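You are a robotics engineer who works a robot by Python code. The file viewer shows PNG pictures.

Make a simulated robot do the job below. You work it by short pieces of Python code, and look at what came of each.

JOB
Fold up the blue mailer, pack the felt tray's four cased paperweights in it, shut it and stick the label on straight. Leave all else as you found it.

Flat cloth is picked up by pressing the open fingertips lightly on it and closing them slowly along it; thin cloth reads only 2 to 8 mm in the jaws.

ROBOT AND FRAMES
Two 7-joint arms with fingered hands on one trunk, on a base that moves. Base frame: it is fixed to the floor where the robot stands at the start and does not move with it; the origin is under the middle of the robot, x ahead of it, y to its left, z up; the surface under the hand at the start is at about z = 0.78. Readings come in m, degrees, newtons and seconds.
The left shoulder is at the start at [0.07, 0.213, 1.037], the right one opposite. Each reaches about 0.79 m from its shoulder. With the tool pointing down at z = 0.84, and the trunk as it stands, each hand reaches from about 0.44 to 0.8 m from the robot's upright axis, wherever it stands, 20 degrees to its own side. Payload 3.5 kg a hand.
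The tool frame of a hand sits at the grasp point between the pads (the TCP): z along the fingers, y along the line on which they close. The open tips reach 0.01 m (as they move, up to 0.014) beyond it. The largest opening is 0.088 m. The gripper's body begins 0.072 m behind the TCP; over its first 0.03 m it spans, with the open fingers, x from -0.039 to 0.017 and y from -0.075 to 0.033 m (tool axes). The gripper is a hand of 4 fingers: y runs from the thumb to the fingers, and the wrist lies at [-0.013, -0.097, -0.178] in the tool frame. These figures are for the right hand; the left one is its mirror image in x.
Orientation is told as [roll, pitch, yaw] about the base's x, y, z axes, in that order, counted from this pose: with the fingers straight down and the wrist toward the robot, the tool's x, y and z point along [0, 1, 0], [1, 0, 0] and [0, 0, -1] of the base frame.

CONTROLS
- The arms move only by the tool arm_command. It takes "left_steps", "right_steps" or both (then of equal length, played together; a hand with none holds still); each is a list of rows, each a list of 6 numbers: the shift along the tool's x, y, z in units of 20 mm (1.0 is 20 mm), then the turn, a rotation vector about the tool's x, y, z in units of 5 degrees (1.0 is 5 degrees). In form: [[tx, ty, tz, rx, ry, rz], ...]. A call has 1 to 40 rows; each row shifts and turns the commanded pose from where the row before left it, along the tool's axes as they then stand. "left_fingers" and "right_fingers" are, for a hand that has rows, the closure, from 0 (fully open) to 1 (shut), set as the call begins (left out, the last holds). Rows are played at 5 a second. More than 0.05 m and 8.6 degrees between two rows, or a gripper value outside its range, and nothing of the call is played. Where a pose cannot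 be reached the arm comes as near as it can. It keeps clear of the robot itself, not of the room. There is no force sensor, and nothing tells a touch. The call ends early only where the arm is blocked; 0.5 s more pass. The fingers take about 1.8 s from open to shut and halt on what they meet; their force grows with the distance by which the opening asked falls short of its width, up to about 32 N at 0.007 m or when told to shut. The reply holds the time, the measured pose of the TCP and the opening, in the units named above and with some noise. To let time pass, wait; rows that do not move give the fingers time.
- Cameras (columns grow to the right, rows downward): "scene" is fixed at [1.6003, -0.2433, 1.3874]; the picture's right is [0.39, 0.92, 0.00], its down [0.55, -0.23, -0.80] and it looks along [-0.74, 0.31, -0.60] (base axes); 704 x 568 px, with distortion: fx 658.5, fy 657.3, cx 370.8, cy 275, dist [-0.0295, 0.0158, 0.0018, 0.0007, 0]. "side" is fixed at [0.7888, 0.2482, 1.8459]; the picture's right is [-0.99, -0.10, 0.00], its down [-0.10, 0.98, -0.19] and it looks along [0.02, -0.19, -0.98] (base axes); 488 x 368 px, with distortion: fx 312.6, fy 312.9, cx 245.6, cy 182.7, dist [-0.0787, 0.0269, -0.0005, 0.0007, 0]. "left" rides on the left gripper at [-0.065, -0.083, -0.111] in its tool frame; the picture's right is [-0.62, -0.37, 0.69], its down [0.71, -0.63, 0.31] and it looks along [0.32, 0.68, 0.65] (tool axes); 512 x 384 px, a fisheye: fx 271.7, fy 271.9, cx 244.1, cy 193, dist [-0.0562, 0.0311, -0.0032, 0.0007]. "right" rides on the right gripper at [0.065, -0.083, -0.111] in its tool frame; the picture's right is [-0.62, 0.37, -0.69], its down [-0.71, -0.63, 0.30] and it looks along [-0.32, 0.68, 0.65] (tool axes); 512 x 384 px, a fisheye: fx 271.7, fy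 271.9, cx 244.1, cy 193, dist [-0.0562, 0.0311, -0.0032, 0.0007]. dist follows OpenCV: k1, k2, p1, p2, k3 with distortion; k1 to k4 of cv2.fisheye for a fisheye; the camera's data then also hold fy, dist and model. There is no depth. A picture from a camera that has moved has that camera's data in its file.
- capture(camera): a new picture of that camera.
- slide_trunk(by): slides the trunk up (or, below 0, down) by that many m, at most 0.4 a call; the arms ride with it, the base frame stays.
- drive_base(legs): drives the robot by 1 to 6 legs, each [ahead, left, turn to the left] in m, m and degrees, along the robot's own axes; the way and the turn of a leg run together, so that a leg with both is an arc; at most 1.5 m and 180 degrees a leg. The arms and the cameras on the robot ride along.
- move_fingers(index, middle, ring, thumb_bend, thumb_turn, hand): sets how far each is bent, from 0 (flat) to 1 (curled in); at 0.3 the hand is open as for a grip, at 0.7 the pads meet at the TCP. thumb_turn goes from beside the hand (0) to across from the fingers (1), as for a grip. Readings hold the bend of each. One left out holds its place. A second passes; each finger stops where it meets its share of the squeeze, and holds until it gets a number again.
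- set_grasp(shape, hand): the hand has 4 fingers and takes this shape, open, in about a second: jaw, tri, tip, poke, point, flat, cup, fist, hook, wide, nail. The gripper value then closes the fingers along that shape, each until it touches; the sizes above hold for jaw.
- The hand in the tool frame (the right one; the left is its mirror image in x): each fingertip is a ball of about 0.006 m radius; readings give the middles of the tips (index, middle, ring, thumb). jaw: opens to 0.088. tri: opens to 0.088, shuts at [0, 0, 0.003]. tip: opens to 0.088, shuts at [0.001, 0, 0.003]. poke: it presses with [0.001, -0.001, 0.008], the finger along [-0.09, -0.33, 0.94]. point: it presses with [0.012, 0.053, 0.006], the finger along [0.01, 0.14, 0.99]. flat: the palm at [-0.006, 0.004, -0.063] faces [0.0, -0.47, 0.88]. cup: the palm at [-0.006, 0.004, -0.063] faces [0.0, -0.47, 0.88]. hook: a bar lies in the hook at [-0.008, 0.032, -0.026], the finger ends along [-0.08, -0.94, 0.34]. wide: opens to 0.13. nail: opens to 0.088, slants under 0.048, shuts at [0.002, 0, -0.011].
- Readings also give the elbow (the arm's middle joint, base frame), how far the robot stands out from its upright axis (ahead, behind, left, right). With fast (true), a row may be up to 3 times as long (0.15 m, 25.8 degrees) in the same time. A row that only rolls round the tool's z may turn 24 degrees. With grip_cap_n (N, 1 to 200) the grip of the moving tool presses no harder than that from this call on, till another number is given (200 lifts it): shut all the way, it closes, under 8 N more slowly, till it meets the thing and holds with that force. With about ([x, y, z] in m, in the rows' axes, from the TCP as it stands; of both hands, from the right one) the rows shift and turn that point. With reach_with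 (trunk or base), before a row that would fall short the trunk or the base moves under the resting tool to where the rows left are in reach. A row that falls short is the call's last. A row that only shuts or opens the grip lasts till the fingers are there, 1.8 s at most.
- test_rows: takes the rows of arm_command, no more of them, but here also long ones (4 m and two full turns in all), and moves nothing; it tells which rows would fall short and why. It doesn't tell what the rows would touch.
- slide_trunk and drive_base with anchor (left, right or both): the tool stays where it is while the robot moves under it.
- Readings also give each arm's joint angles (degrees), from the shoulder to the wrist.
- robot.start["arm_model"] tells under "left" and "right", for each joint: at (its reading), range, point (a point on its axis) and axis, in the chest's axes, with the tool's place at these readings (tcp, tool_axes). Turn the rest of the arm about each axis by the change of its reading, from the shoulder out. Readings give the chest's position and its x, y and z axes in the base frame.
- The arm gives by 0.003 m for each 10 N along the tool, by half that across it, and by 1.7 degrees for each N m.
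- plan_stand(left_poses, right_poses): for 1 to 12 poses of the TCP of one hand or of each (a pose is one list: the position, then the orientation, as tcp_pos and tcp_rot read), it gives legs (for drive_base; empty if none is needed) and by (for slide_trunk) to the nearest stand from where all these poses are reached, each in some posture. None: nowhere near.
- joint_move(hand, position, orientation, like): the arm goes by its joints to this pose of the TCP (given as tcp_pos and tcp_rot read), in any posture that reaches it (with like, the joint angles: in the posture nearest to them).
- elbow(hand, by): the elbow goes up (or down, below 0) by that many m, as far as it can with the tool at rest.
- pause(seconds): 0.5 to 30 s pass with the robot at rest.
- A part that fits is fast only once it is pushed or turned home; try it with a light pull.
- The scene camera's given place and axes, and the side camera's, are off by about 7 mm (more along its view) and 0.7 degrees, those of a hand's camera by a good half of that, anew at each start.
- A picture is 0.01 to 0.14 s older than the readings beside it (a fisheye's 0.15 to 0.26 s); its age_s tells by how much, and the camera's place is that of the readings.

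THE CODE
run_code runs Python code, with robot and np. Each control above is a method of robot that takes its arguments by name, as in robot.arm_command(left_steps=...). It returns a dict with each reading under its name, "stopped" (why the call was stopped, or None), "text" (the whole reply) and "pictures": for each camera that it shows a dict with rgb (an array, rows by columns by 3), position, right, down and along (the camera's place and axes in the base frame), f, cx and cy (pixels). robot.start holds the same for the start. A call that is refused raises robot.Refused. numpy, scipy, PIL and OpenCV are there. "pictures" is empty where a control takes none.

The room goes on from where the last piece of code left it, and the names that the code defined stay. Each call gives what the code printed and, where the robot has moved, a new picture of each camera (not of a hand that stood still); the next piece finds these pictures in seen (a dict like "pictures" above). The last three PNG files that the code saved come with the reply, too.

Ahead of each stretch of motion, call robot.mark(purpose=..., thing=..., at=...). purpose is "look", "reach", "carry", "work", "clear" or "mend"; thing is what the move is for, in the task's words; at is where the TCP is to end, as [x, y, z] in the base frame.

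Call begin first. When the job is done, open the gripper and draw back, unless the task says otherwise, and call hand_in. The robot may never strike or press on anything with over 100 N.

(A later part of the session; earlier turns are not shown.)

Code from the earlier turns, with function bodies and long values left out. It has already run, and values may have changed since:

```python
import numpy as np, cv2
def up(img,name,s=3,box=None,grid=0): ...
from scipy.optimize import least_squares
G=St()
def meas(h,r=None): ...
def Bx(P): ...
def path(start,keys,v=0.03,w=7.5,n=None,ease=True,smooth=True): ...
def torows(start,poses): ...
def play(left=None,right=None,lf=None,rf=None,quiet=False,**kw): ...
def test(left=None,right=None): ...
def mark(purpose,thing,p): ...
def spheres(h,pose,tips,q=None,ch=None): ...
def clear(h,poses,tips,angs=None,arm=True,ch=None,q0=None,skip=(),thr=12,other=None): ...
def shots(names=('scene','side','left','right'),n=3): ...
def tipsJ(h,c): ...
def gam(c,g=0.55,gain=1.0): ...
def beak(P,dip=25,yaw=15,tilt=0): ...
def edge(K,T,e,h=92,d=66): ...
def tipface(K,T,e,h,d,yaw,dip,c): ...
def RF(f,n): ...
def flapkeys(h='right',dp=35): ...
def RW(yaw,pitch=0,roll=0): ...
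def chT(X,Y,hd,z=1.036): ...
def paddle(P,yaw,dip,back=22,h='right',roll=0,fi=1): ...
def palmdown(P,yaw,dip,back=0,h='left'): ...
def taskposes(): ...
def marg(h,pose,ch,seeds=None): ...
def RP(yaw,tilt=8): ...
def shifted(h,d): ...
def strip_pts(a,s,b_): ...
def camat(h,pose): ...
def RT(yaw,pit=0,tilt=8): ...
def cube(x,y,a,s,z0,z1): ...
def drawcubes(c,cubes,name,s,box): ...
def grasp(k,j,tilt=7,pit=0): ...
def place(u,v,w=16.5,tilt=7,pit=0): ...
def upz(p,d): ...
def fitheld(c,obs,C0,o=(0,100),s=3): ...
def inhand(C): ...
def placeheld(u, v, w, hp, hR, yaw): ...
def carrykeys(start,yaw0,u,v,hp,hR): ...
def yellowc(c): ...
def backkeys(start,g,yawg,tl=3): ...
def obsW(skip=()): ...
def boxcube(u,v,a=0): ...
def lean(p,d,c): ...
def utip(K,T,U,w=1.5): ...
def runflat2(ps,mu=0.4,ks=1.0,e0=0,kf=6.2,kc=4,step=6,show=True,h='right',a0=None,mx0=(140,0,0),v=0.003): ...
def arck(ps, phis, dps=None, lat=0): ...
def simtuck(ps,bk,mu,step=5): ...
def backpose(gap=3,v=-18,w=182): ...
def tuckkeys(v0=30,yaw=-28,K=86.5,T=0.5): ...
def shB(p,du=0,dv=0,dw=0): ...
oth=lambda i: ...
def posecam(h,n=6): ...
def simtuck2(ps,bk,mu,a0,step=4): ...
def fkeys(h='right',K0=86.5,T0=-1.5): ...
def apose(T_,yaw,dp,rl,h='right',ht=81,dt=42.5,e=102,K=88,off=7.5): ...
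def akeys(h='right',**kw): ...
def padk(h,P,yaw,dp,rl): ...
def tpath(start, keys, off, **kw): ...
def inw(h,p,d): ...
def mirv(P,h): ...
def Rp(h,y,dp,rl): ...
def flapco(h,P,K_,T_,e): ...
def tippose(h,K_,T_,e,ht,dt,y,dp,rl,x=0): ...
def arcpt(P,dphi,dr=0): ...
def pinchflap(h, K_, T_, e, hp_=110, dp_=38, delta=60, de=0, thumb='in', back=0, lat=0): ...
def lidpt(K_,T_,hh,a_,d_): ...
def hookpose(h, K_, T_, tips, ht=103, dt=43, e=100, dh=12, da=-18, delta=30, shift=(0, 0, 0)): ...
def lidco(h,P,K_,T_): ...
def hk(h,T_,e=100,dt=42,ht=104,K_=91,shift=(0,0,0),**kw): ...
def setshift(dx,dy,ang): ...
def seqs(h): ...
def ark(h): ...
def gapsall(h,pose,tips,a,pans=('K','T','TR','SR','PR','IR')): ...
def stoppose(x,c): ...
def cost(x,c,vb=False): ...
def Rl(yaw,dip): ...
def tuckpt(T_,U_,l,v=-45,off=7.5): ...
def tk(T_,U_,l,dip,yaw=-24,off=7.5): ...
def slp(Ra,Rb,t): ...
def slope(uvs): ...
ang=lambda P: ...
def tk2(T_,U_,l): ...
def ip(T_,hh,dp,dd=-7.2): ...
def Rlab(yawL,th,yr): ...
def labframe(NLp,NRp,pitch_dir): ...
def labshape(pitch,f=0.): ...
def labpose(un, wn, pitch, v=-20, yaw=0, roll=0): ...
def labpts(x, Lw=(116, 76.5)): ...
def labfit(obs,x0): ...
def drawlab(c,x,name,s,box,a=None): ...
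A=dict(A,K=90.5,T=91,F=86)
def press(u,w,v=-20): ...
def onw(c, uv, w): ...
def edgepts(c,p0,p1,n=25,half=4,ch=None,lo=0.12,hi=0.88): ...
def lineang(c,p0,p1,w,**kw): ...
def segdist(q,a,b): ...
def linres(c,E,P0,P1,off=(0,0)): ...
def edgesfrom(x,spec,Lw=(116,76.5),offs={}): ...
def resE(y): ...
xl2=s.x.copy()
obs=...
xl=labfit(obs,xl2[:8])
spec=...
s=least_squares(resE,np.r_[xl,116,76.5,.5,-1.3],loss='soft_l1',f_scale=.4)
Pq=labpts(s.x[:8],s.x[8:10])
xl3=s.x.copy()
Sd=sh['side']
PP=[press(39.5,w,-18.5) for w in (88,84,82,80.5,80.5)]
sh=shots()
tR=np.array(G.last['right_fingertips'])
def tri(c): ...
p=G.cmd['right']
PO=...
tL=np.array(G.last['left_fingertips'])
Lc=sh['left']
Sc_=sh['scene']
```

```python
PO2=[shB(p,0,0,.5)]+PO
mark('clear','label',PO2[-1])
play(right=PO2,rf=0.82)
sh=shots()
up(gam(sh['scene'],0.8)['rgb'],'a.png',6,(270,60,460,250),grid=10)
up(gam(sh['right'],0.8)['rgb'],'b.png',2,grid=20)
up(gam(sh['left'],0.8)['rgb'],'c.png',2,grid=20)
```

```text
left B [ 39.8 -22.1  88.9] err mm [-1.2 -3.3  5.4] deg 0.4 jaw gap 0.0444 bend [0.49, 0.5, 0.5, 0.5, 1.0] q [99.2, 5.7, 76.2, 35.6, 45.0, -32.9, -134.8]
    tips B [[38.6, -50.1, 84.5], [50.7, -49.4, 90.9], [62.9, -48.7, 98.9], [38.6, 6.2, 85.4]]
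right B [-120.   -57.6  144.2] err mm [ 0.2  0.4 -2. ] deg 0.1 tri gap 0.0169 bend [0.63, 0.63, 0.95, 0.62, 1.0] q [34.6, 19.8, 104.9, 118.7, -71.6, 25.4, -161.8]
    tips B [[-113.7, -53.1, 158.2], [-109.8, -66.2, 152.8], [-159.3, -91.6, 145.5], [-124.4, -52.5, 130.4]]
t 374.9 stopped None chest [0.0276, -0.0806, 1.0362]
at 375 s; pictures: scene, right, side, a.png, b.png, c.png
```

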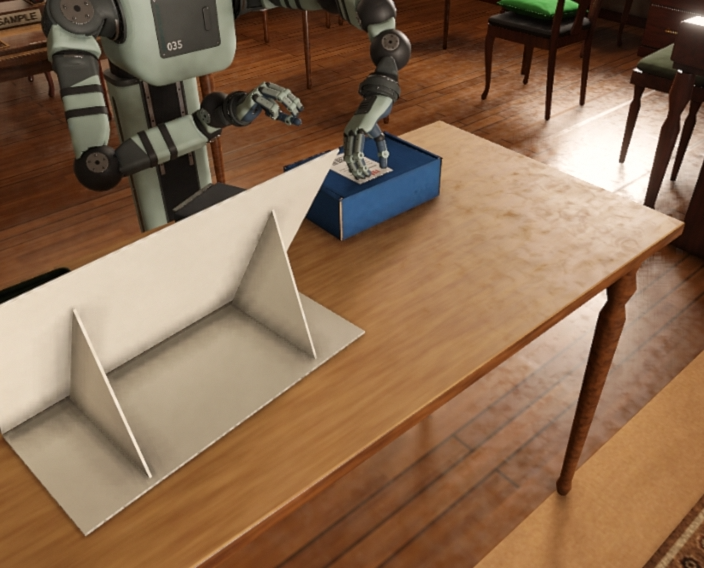

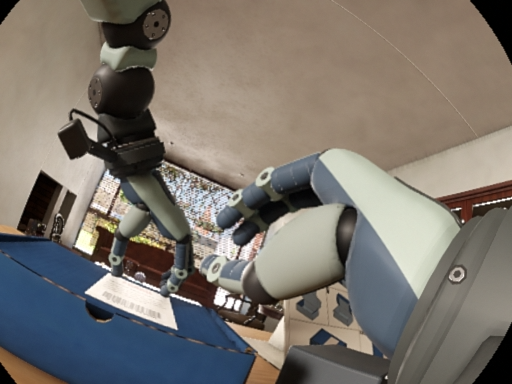

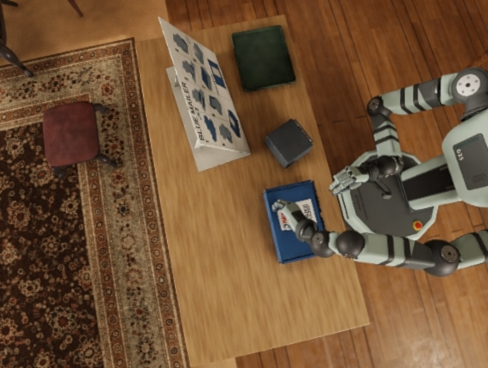

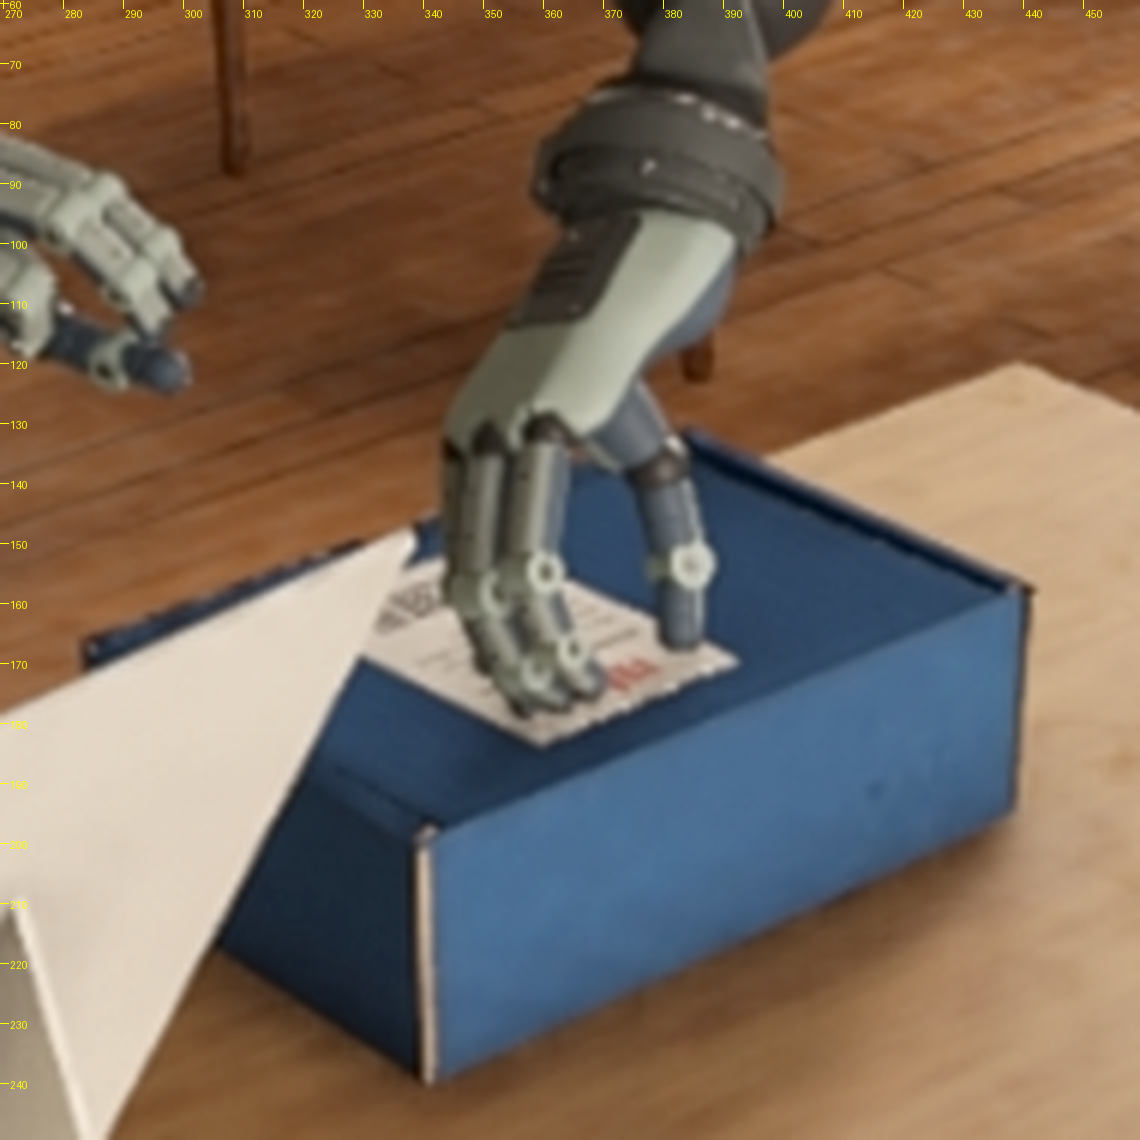

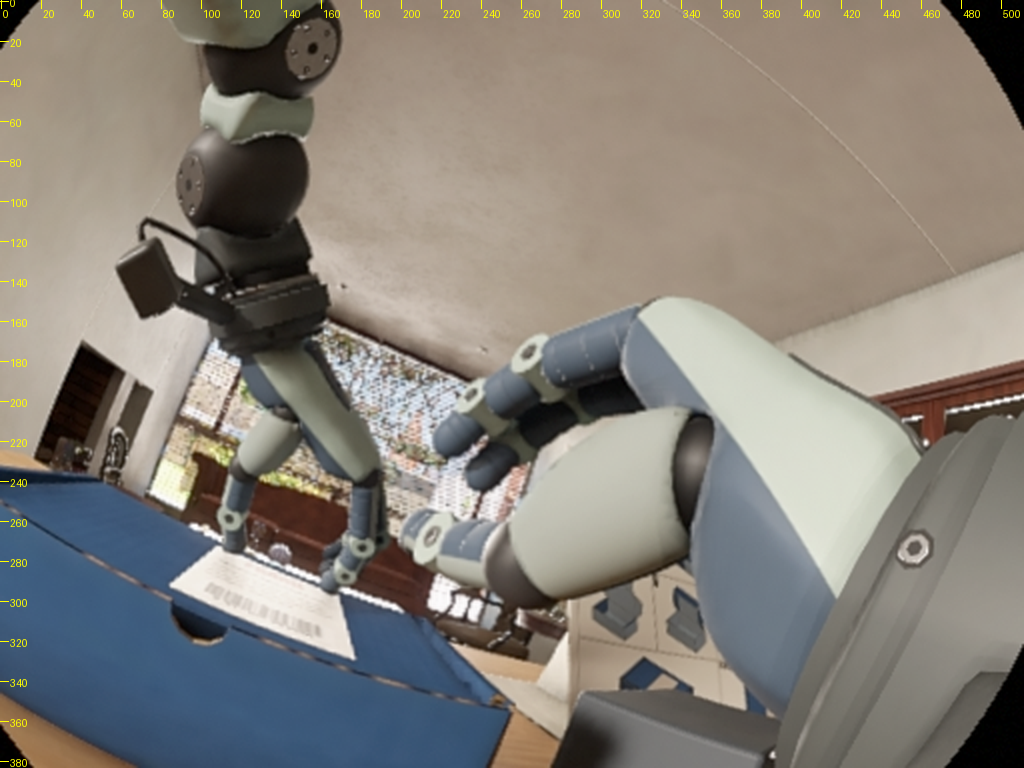

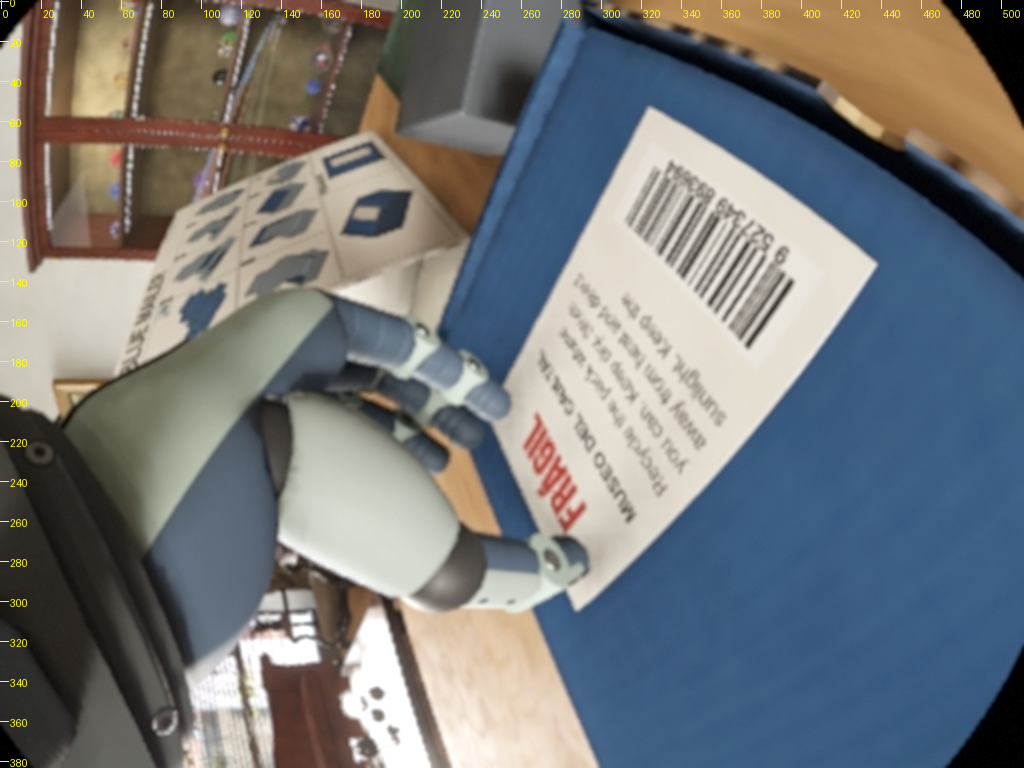

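```python
Lc=sh['left']; Sc_=sh['scene']
print('far edge',lineang(Lc,(246,212),(288,305),77,lo=.08,hi=.5))
print('back edge',lineang(Lc,(266,308),(298,383),77))
def wl(u): return 77-(73-u)*np.tan(np.radians(1.0))
for nm,uv in [('NR',(324.5,53)),('NL',(439,132)),('FL',(288,305.5)),('kink',(314,260)),('kinkR',(271,176))]:
    q=onw(Lc,uv,76); q=onw(Lc,uv,wl(q[0])); print(nm,np.round(q,1))
print('near edge',lineang(Lc,(324.5,53),(439,132),75,half=7))
print('left edge',lineang(Lc,(439,132),(288,305.5),76,half=9))
tL=np.array(G.last['left_fingertips'])
V0=-20
def hop(u0,w0,u1,w1):
    return [press(u0-1,w0+9,V0),press(u0*.7+u1*.3,w0+15,V0),press(u0*.15+u1*.85,w1+13,V0),press(u1,w1+6,V0),press(u1,w1+2,V0),press(u1,w1,V0),press(u1,w1,V0),press(u1,w1,V0)]
H1=hop(39.5,80.5,8,80.3); H2=hop(8,80.3,-20,79.7); H3=hop(-20,79.7,-48,79.2)
pr=G.cmd['right']
tOpen=tri(0.)
clear('left',H1+H2+H3,tL,A,thr=12,other=spheres('right',pr,tOpen,np.array(G.last['right_joint angles'])))
clear('right',[pr],tOpen,A,thr=40)
test(left=H1+H2+H3)
```

```text
far edge (np.float64(0.32), array([ 51.5, -29.7]), np.float64(0.07))
back edge (np.float64(0.03), array([71.4, 36.3]), np.float64(0.05))
NR [-62.3 -55.5]
NL [-62.2  19.9]
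FL [51.3 18.5]
kink [18.1 10.5]
kinkR [ 15.1 -48. ]
near edge (np.float64(-0.2), array([-62.4, -11.6]), np.float64(0.03))
left edge (np.float64(-0.88), array([-15.5,  19.6]), np.float64(0.02))
left clear: T/idxT -3@5, T/thT -2@5, T/midT 3@5, T/idx 3@5, T/th 5@5, T/mid 9@5, T/ringT 10@5, other/palm 28@18
   q end [ 116.   20.   52.   83.   17.  -19. -103.] min margin [54. 28. 76. 34. 43. 79. 42.]
right clear: free
   q end [  34.   20.  106.  119.  -71.   26. -161.] min margin [100.  43.  41.  25.  13.  89.  11.]
every row is in reach
left fingertips at the last pose, as now bent (base frame): [[0.596, 0.099, 0.858], [0.608, 0.104, 0.864], [0.618, 0.109, 0.872], [0.578, 0.153, 0.86]]
at 375 s; pictures: scene, side
```

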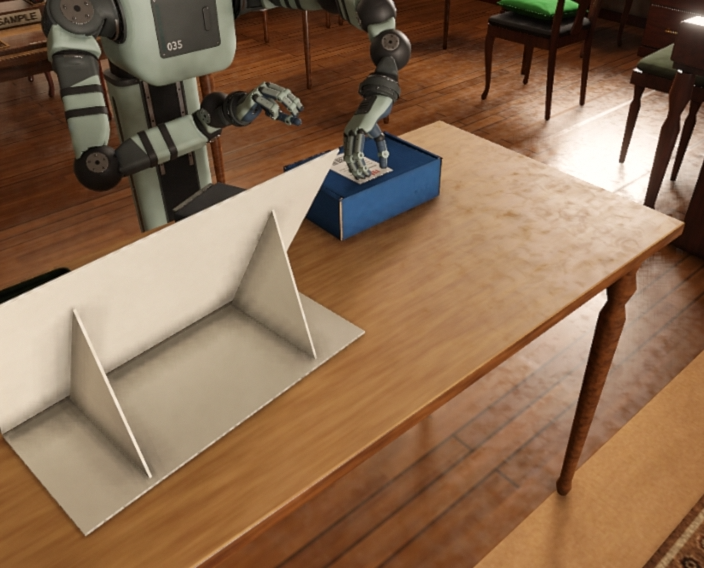

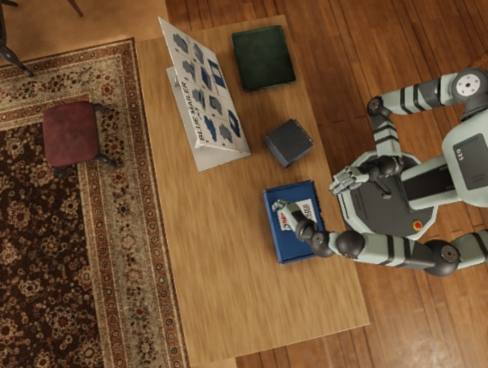

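```python
V0=-18.5
H1=hop(39.5,80.5,-3,80.3)[:-1]
pr=G.cmd['right']
PRr=path(pr,[shB(pr,0,-40,25)],n=len(H1))
clear('right',PRr,lambda i:tri(max(0,.82-.11*(i+1))),A,thr=40)
txt=robot.test_rows(left_steps=torows(G.cmd['left'],H1),right_steps=torows(G.cmd['right'],PRr))['text']; print(txt[:200])
if txt.startswith('every row'):
    mark('work','label',H1[-1])
    play(left=H1,right=PRr,rf=0.0)
    sh=shots()
    up(gam(sh['scene'],0.8)['rgb'],'a.png',6,(270,60,460,250),grid=10)
    up(gam(sh['right'],0.8)['rgb'],'b.png',3,(0,180,300,384),grid=20)
    up(gam(sh['left'],0.8)['rgb'],'c.png',2,grid=20)
```

```text
right clear: free
   q end [  36.   28.  108.  126.  -69.   31. -159.] min margin [101.  44.  39.  18.  13.  84.  11.]
every row is in reach
left fingertips at the last pose, as now bent (base frame): [[0.638, 0.115, 0.859], [0.65, 0.12, 0.865], [0.661, 0.124, 0.873], [0.62, 0.169, 0.861]]
right fingertips at the last
left B [ -2.4 -18.9  87.5] err mm [-0.9 -0.1  4.2] deg 0.3 jaw gap 0.0438 bend [0.51, 0.5, 0.5, 0.5, 1.0] q [98.8, 18.4, 83.9, 62.0, 46.8, -18.1, -129.1]
    tips B [[-4.8, -45.9, 84.7], [8.6, -46.2, 89.5], [20.8, -45.5, 97.4], [-3.8, 9.3, 84.1]]
right B [-119.3  -96.5  170.4] err mm [ 0.9  1.5 -0.8] deg 0.3 tri gap 0.0828 bend [0.3, 0.3, 0.95, 0.33, 0.98] q [36.9, 27.8, 107.0, 125.8, -70.4, 30.3, -159.8]
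    tips B [[-98.5, -101.6, 215.2], [-94.2, -113.1, 210.4], [-158.8, -130.3, 171.7], [-137.8, -83.9, 126.3]]
t 376.8 stopped None chest [0.028, -0.0801, 1.0363]
at 377 s; pictures: scene, right, left, side, a.png, b.png, c.png
```

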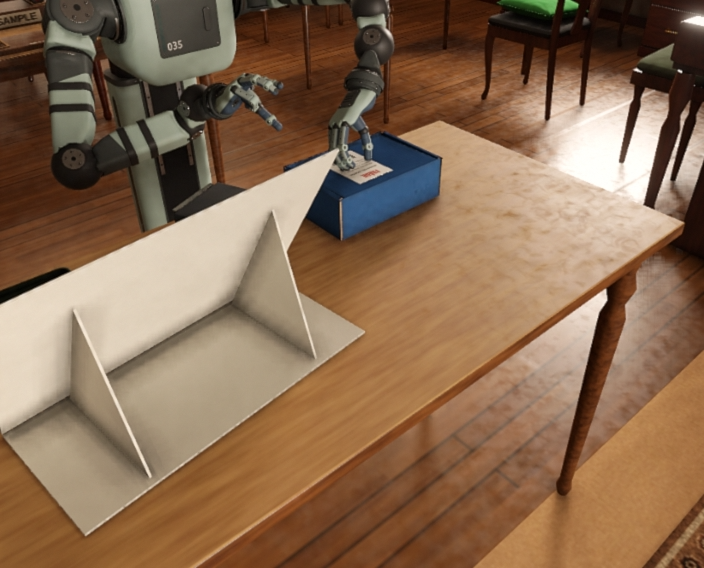

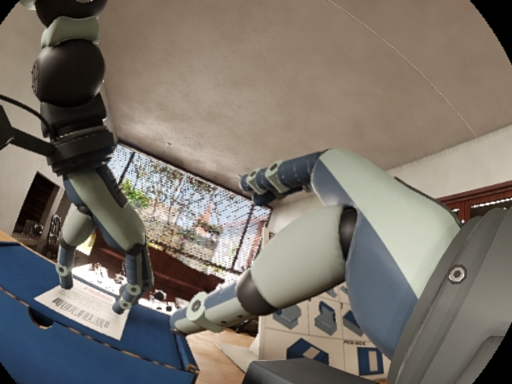

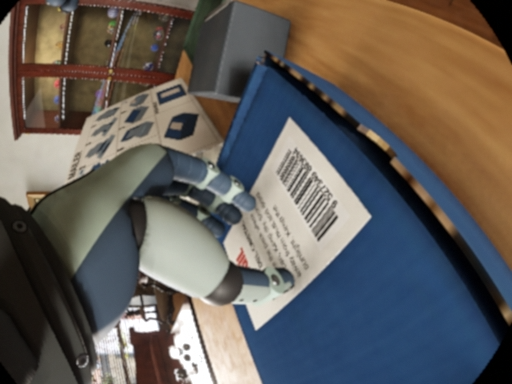

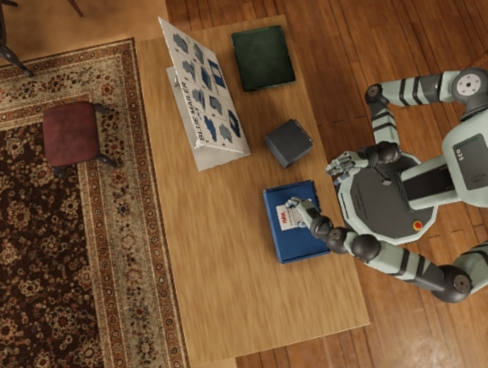

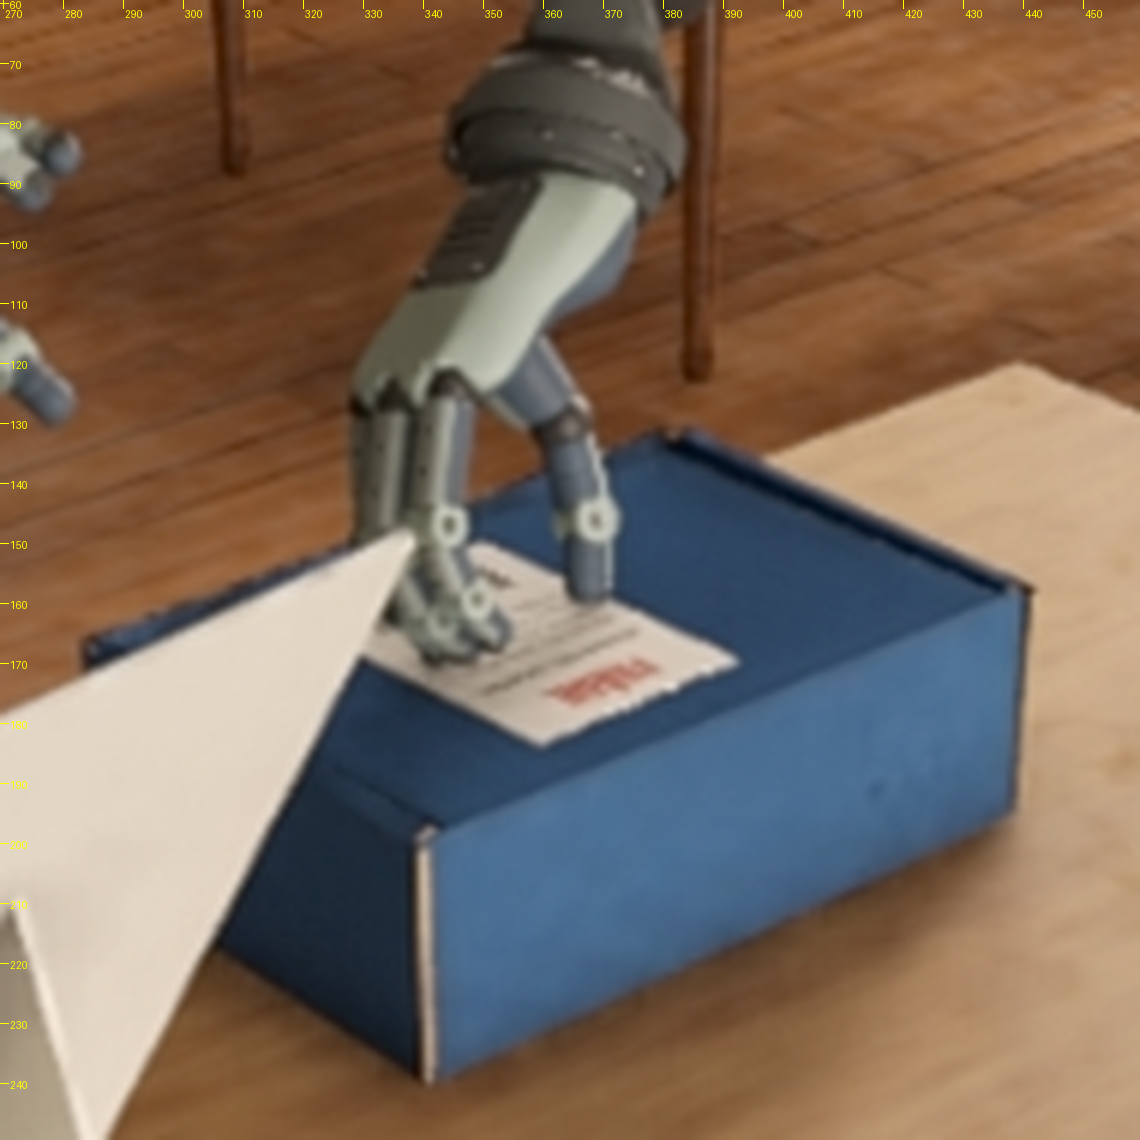

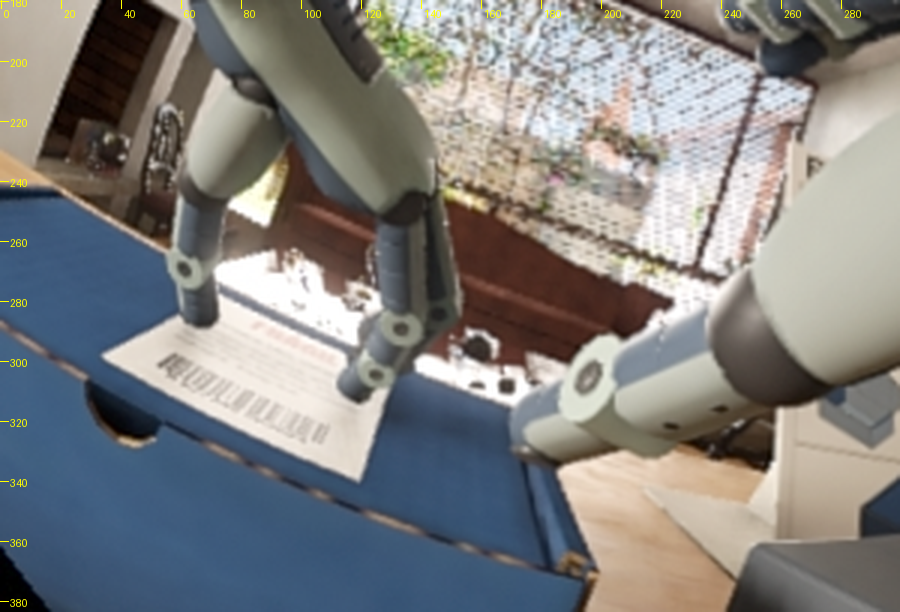

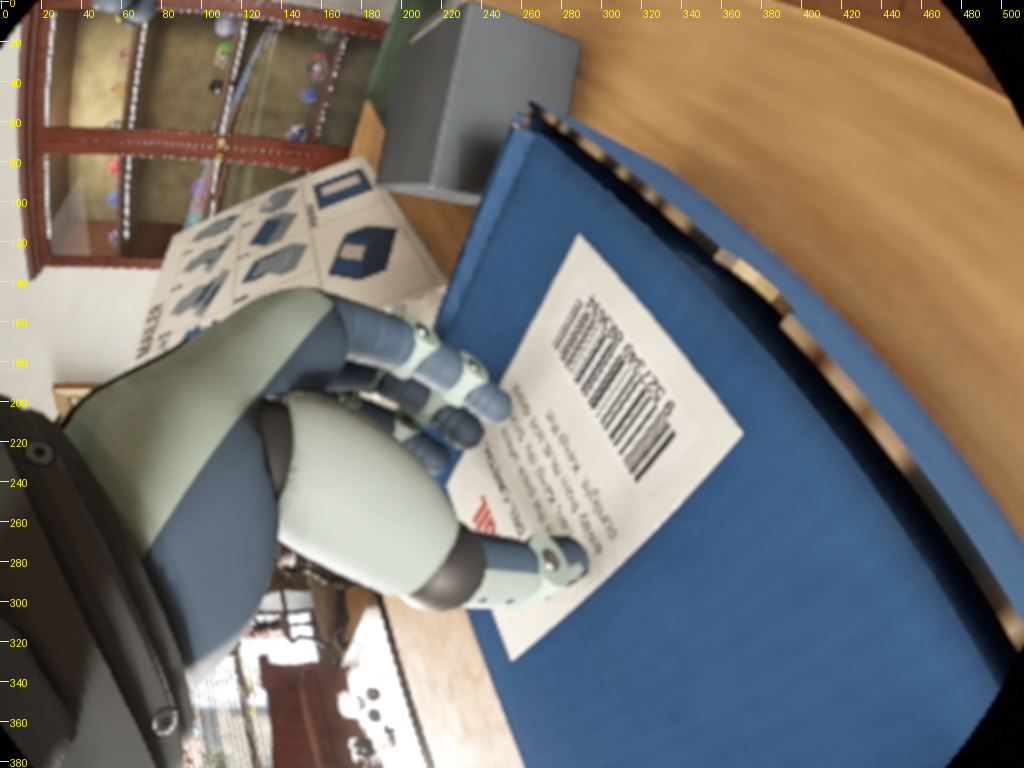

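```python
H2=hop(-3,80.3,-42,79.6)[:-1]
clear('left',H2,tL,A,thr=8,other=spheres('right',G.cmd['right'],tri(0.),np.array(G.last['right_joint angles'])))
mark('work','label',H2[-1])
play(left=H2)
sh=shots()
up(gam(sh['scene'],0.8)['rgb'],'a.png',6,(270,60,460,250),grid=10)
up(gam(sh['right'],0.8)['rgb'],'b.png',3,(0,180,300,384),grid=20)
up(gam(sh['left'],0.8)['rgb'],'c.png',2,grid=20)
```

```text
left clear: T/idxT -3@5, T/thT -2@5, T/midT 3@5, T/idx 4@5, T/th 6@5
   q end [ 107.   24.   69.   79.   33.  -17. -114.] min margin [63. 41. 67. 60. 40. 94. 45.]
left B [-42.4 -20.2  85.5] err mm [-1.9 -1.4  2.9] deg 0.2 jaw gap 0.0442 bend [0.5, 0.5, 0.5, 0.5, 1.0] q [98.8, 25.3, 85.5, 77.9, 46.6, -11.1, -123.1]
    tips B [[-44.1, -48.5, 81.8], [-31.4, -47.5, 87.4], [-19.2, -46.8, 95.4], [-43.3, 8.5, 81.7]]
right B [-119.8  -96.7  170.6] err mm [ 0.4  1.3 -0.6] deg 0.2 tri gap 0.0828 bend [0.3, 0.3, 0.95, 0.33, 0.98] q [36.9, 27.8, 107.0, 125.9, -70.5, 30.3, -160.0]
    tips B [[-99.1, -101.8, 215.4], [-94.7, -113.3, 210.6], [-159.3, -130.5, 171.9], [-138.3, -84.2, 126.5]]
t 378.7 stopped None chest [0.0278, -0.0804, 1.0363]
at 379 s; pictures: scene, left, side, a.png, b.png, c.png
```

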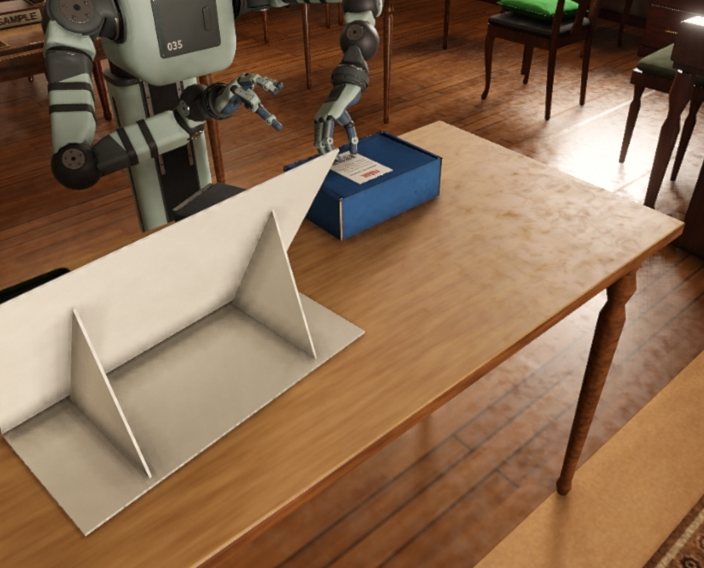

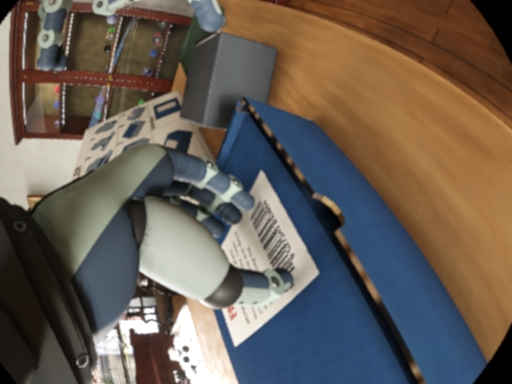

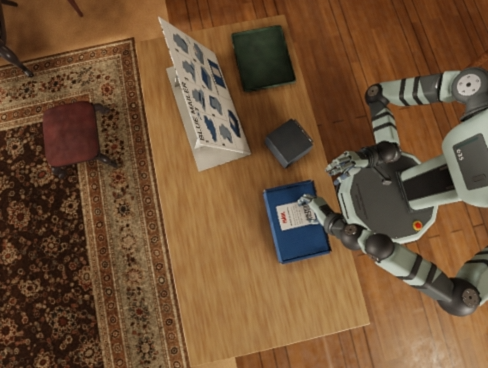

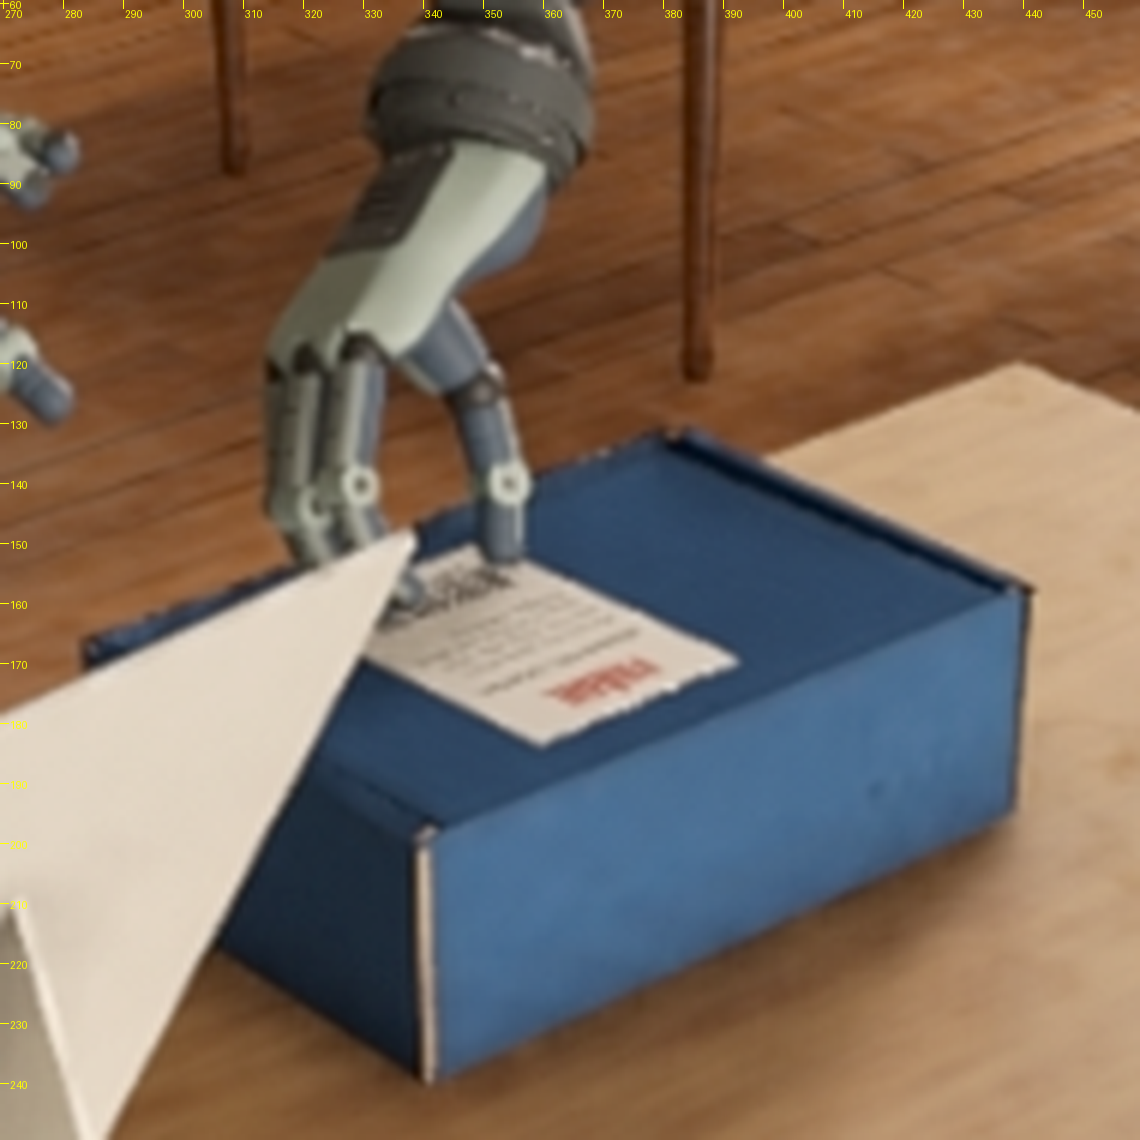

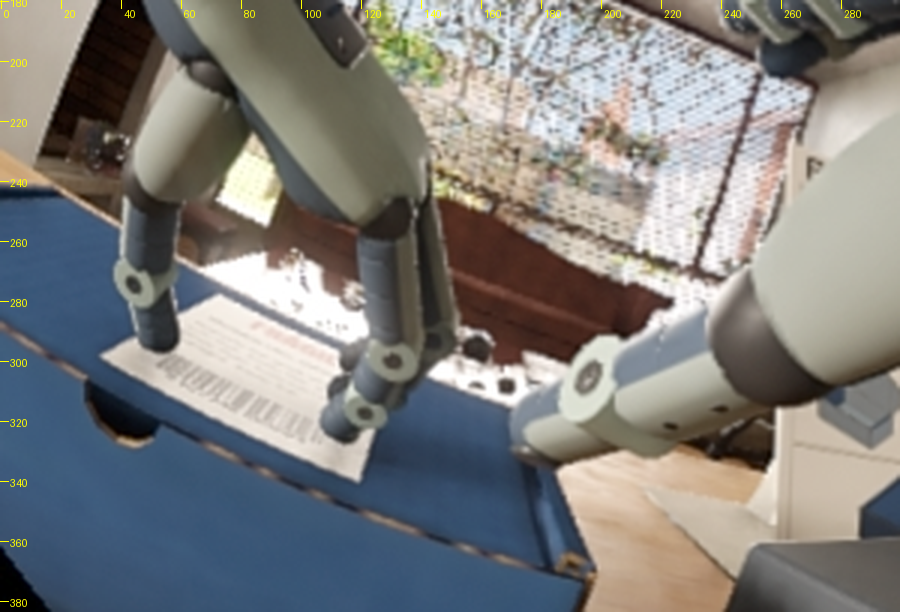

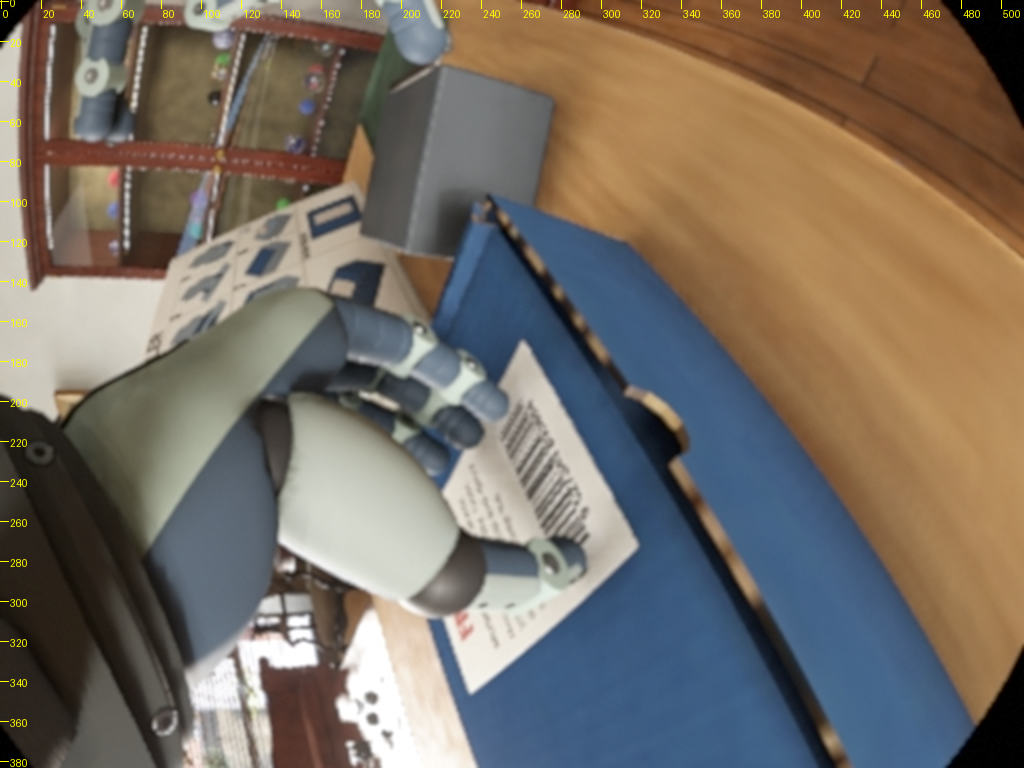

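```python
P1=[press(-42,78.1,V0)]*2+[press(-42,86,V0),press(-42,98,V0+1),press(-44,112,V0+6)]
P2=path(P1[-1],[press(-55,160,40),press(-80,195,120)],v=0.034)
oth=spheres('right',G.cmd['right'],tri(0.),np.array(G.last['right_joint angles']))
clear('left',P1+P2,lambda i:tL if i<5 else tipsJ('left',max(0,.5-.11*(i-4))),A,thr=8,other=oth)
txt=robot.test_rows(left_steps=torows(G.cmd['left'],P1+P2))['text']; print(txt[:200])
if txt.startswith('every row'):
    mark('work','label',P1[0]); play(left=P1[:1])
    mark('clear','label',P2[-1]); play(left=P1[2:],quiet=True); play(left=P2,lf=0.0)
    sh=shots()
    up(gam(sh['scene'],0.8)['rgb'],'a.png',6,(270,100,460,250),grid=10)
    up(gam(sh['right'],0.8)['rgb'],'b.png',3,(0,180,300,384),grid=20)
    up(gam(sh['left'],0.8)['rgb'],'c.png',2,grid=20)
```

```text
left clear: T/idxT -4@0, T/thT -3@0, T/midT 2@0, T/idx 2@0, T/th 4@0
   q end [ 127.   43.   63.   89.   42.  -33. -118.] min margin [43. 47. 65. 55. 40. 82. 50.]
every row is in reach
left fingertips at the last pose, as now bent (base frame): [[0.52, 0.221, 0.974], [0.532, 0.226, 0.979], [0.543, 0.231, 0.987], [0.503, 0.275, 0.975]]
left B [-42.4 -20.3  85.8] err mm [-1.9 -1.5  4.7] deg 0.4 jaw gap 0.0443 bend [0.5, 0.5, 0.5, 0.52, 1.0] q [98.7, 25.4, 85.5, 78.0, 46.5, -11.1, -123.1]
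    tips B [[-43.3, -48.9, 82.0], [-31.5, -47.7, 87.8], [-19.3, -46.9, 95.8], [-43.3, 8.4, 81.9]]
right B [-120.4  -95.9  170.7] err mm [-0.2  2.1 -0.5] deg 0.2 tri gap 0.0828 bend [0.3, 0.3, 0.95, 0.33, 0.98] q [36.9, 27.8, 107.0, 125.9, -70.5, 30.3, -159.9]
    tips B [[-99.6, -100.9, 215.5], [-95.3, -112.5, 210.7], [-159.9, -129.7, 172.0], [-138.8, -83.3, 126.6]]
t 379.1 stopped None chest [0.0276, -0.0803, 1.0363]
left B [-77.8 119.  198.4] err mm [ 0.7 -0.7  0.4] deg 0.2 jaw gap 0.0867 bend [0.32, 0.3, 0.3, 0.3, 0.97] q [113.8, 44.9, 88.2, 85.6, 61.3, -26.1, -128.1]
    tips B [[-78.4, 72.0, 195.4], [-65.5, 70.5, 201.2], [-53.6, 70.0, 209.0], [-80.7, 168.9, 196.3]]
right B [-119.7  -95.8  170.5] err mm [ 0.5  2.2 -0.7] deg 0.1 tri gap 0.0828 bend [0.3, 0.3, 0.95, 0.33, 0.98] q [37.0, 27.8, 107.0, 126.0, -70.5, 30.5, -160.1]
    tips B [[-98.9, -100.8, 215.3], [-94.6, -112.3, 210.5], [-159.1, -129.7, 171.8], [-138.2, -83.3, 126.4]]
t 382.5 stopped None chest [0.0279, -0.0817, 1.0358]
at 383 s; pictures: scene, left, side, a.png, b.png, c.png
```

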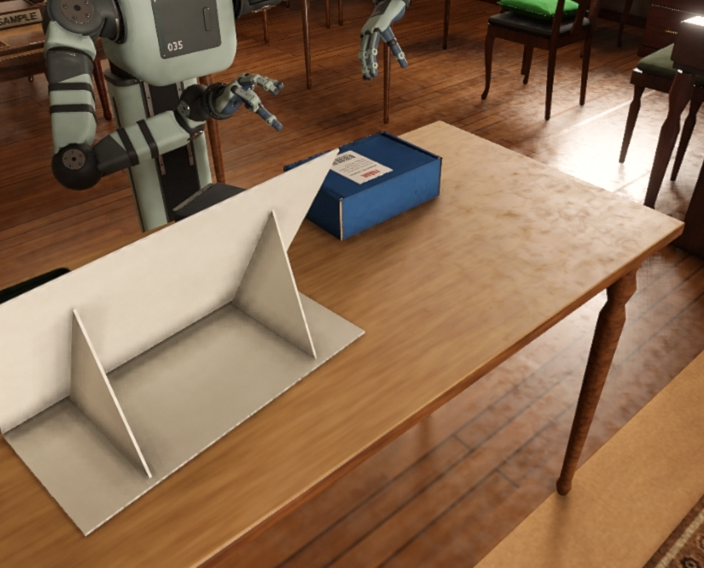

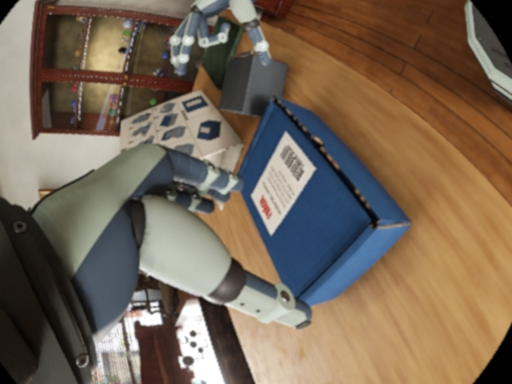

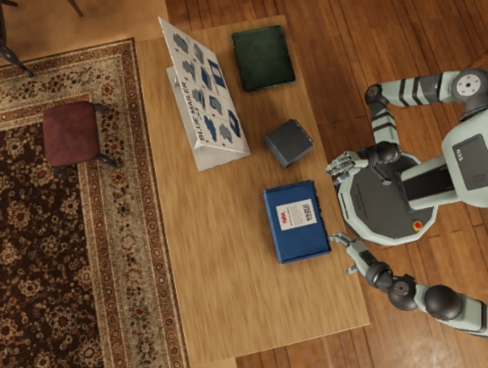

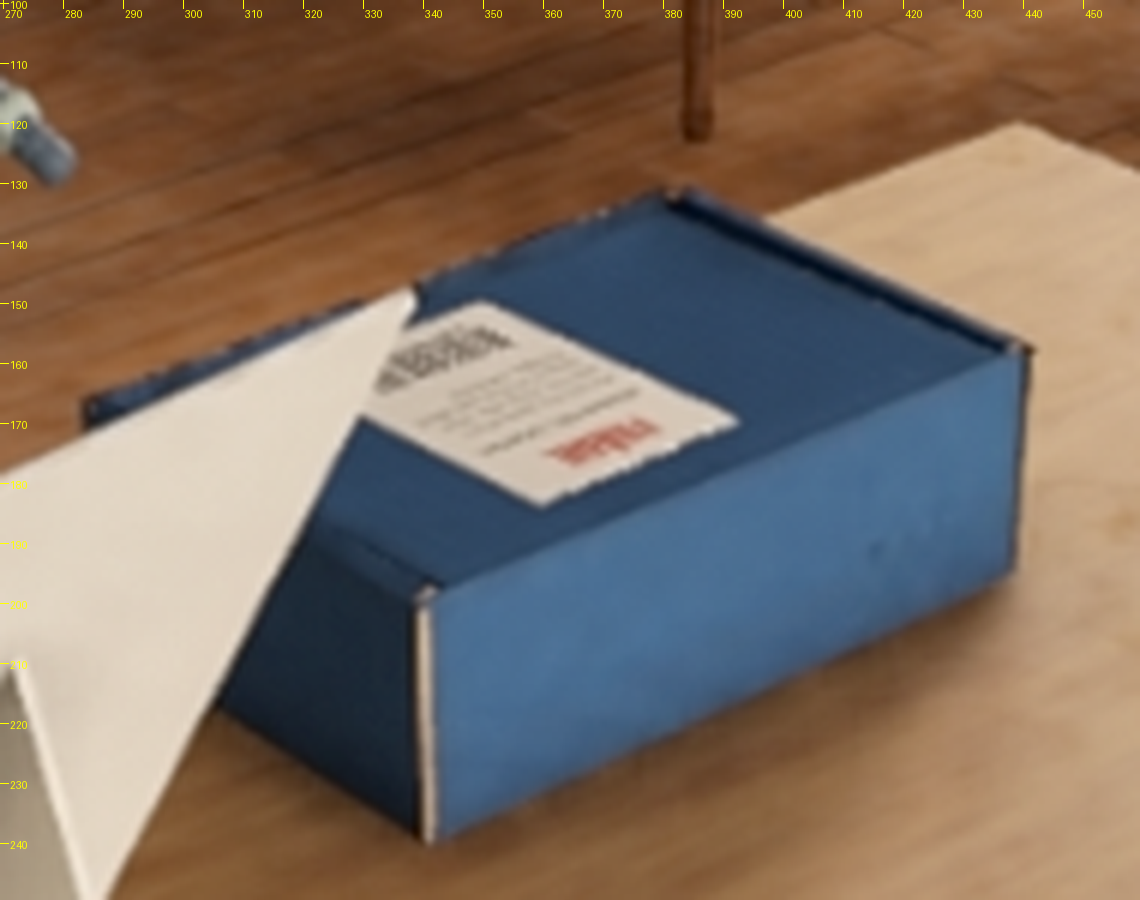

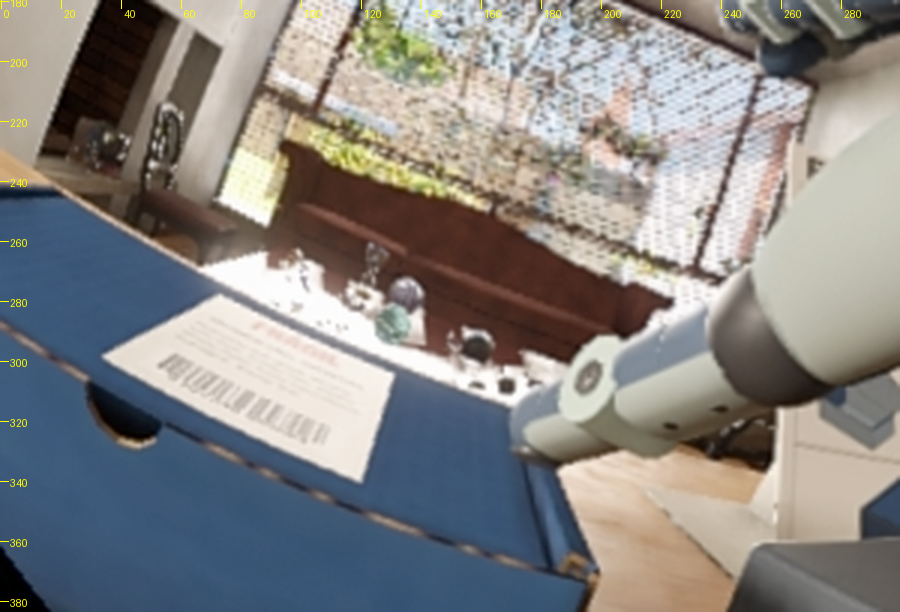

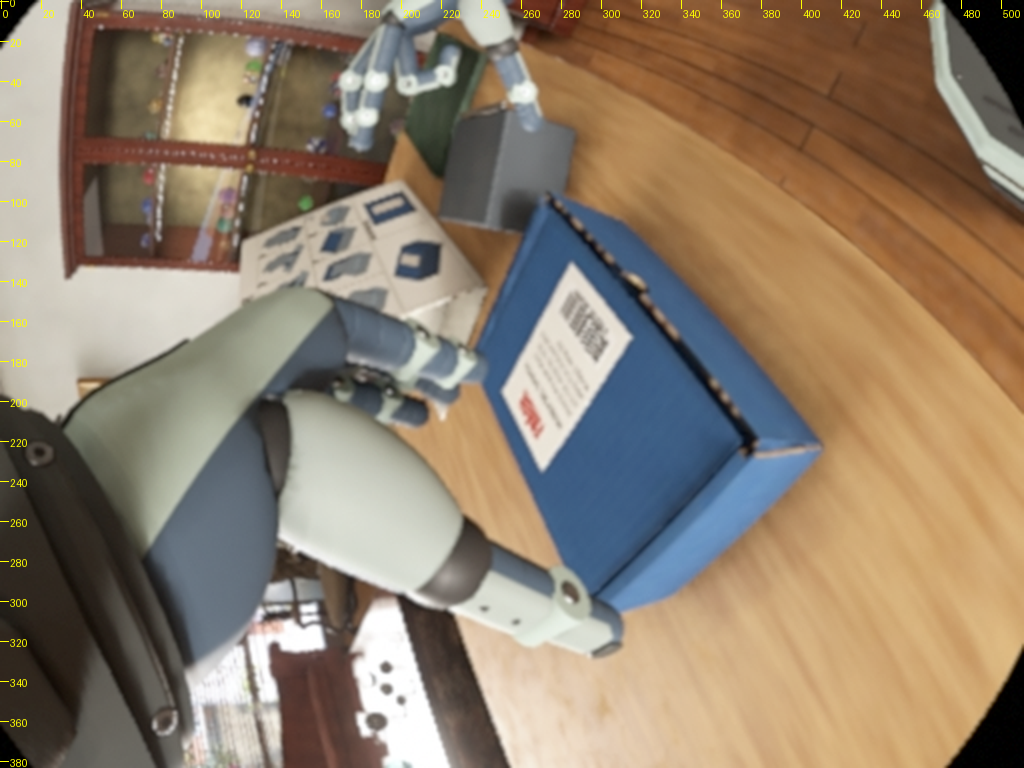

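```python
sh=shots(n=6); Lc=sh['left']; Sd=sh['side']; Sc_=sh['scene']
cn={'NR':(285.5,131),'NL':(316,168),'FL':(271,235),'FR':(250,195)}
for k,uv in cn.items(): print(k,np.round(onw(Lc,uv,76),1))
for a,b in [('NR','NL'),('NL','FL'),('FL','FR'),('FR','NR')]: print(a,b,lineang(Lc,cn[a],cn[b],76))
print('box back edge',lineang(Lc,(246,205),(280,278),77))
print('scene far edge',lineang(Sc_,(359.5,184),(392.5,169.5),77,half=2.5),'back',lineang(Sc_,(343,197.3),(438,157.8),77,half=2.5,ch=lambda g:g[...,2]))
s0=robot.start['pictures']['side']['rgb']; s1=Sd['rgb']
im=np.hstack([s0[0:368,130:400],np.clip(s1,0,255).astype(np.uint8)[0:368,130:400]]); up(im,'a.png',2.6)
d=np.abs(s0.astype(float)/s0.mean()-s1/s1.mean()).mean(2); up(np.clip(d*300,0,255).astype(np.uint8)[0:368,130:400],'b.png',2.6)
up(gam(Sd,0.8)['rgb'],'c.png',9,(250,170,345,275))
```

```text
NR [-62.1 -53.7]
NL [-63.   22.4]
FL [53.5 18.2]
FR [ 56.4 -61.4]
NR NL (np.float64(-0.02), array([-62.7, -13.1]), np.float64(0.08))
NL FL (np.float64(-1.49), array([-9.5, 20.7]), np.float64(0.17))
FL FR (np.float64(0.45), array([ 56. , -20.2]), np.float64(0.06))
FR NR (np.float64(-2.33), array([ -6.5, -57.8]), np.float64(0.19))
box back edge (np.float64(-0.16), array([74.2, 11.9]), np.float64(0.15))
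scene far edge (np.float64(0.5), array([ 51.5, -18.8]), np.float64(0.37)) back (np.float64(-0.36), array([72.5, -2.6]), np.float64(0.17))
at 383 s; pictures: a.png, b.png, c.png
```

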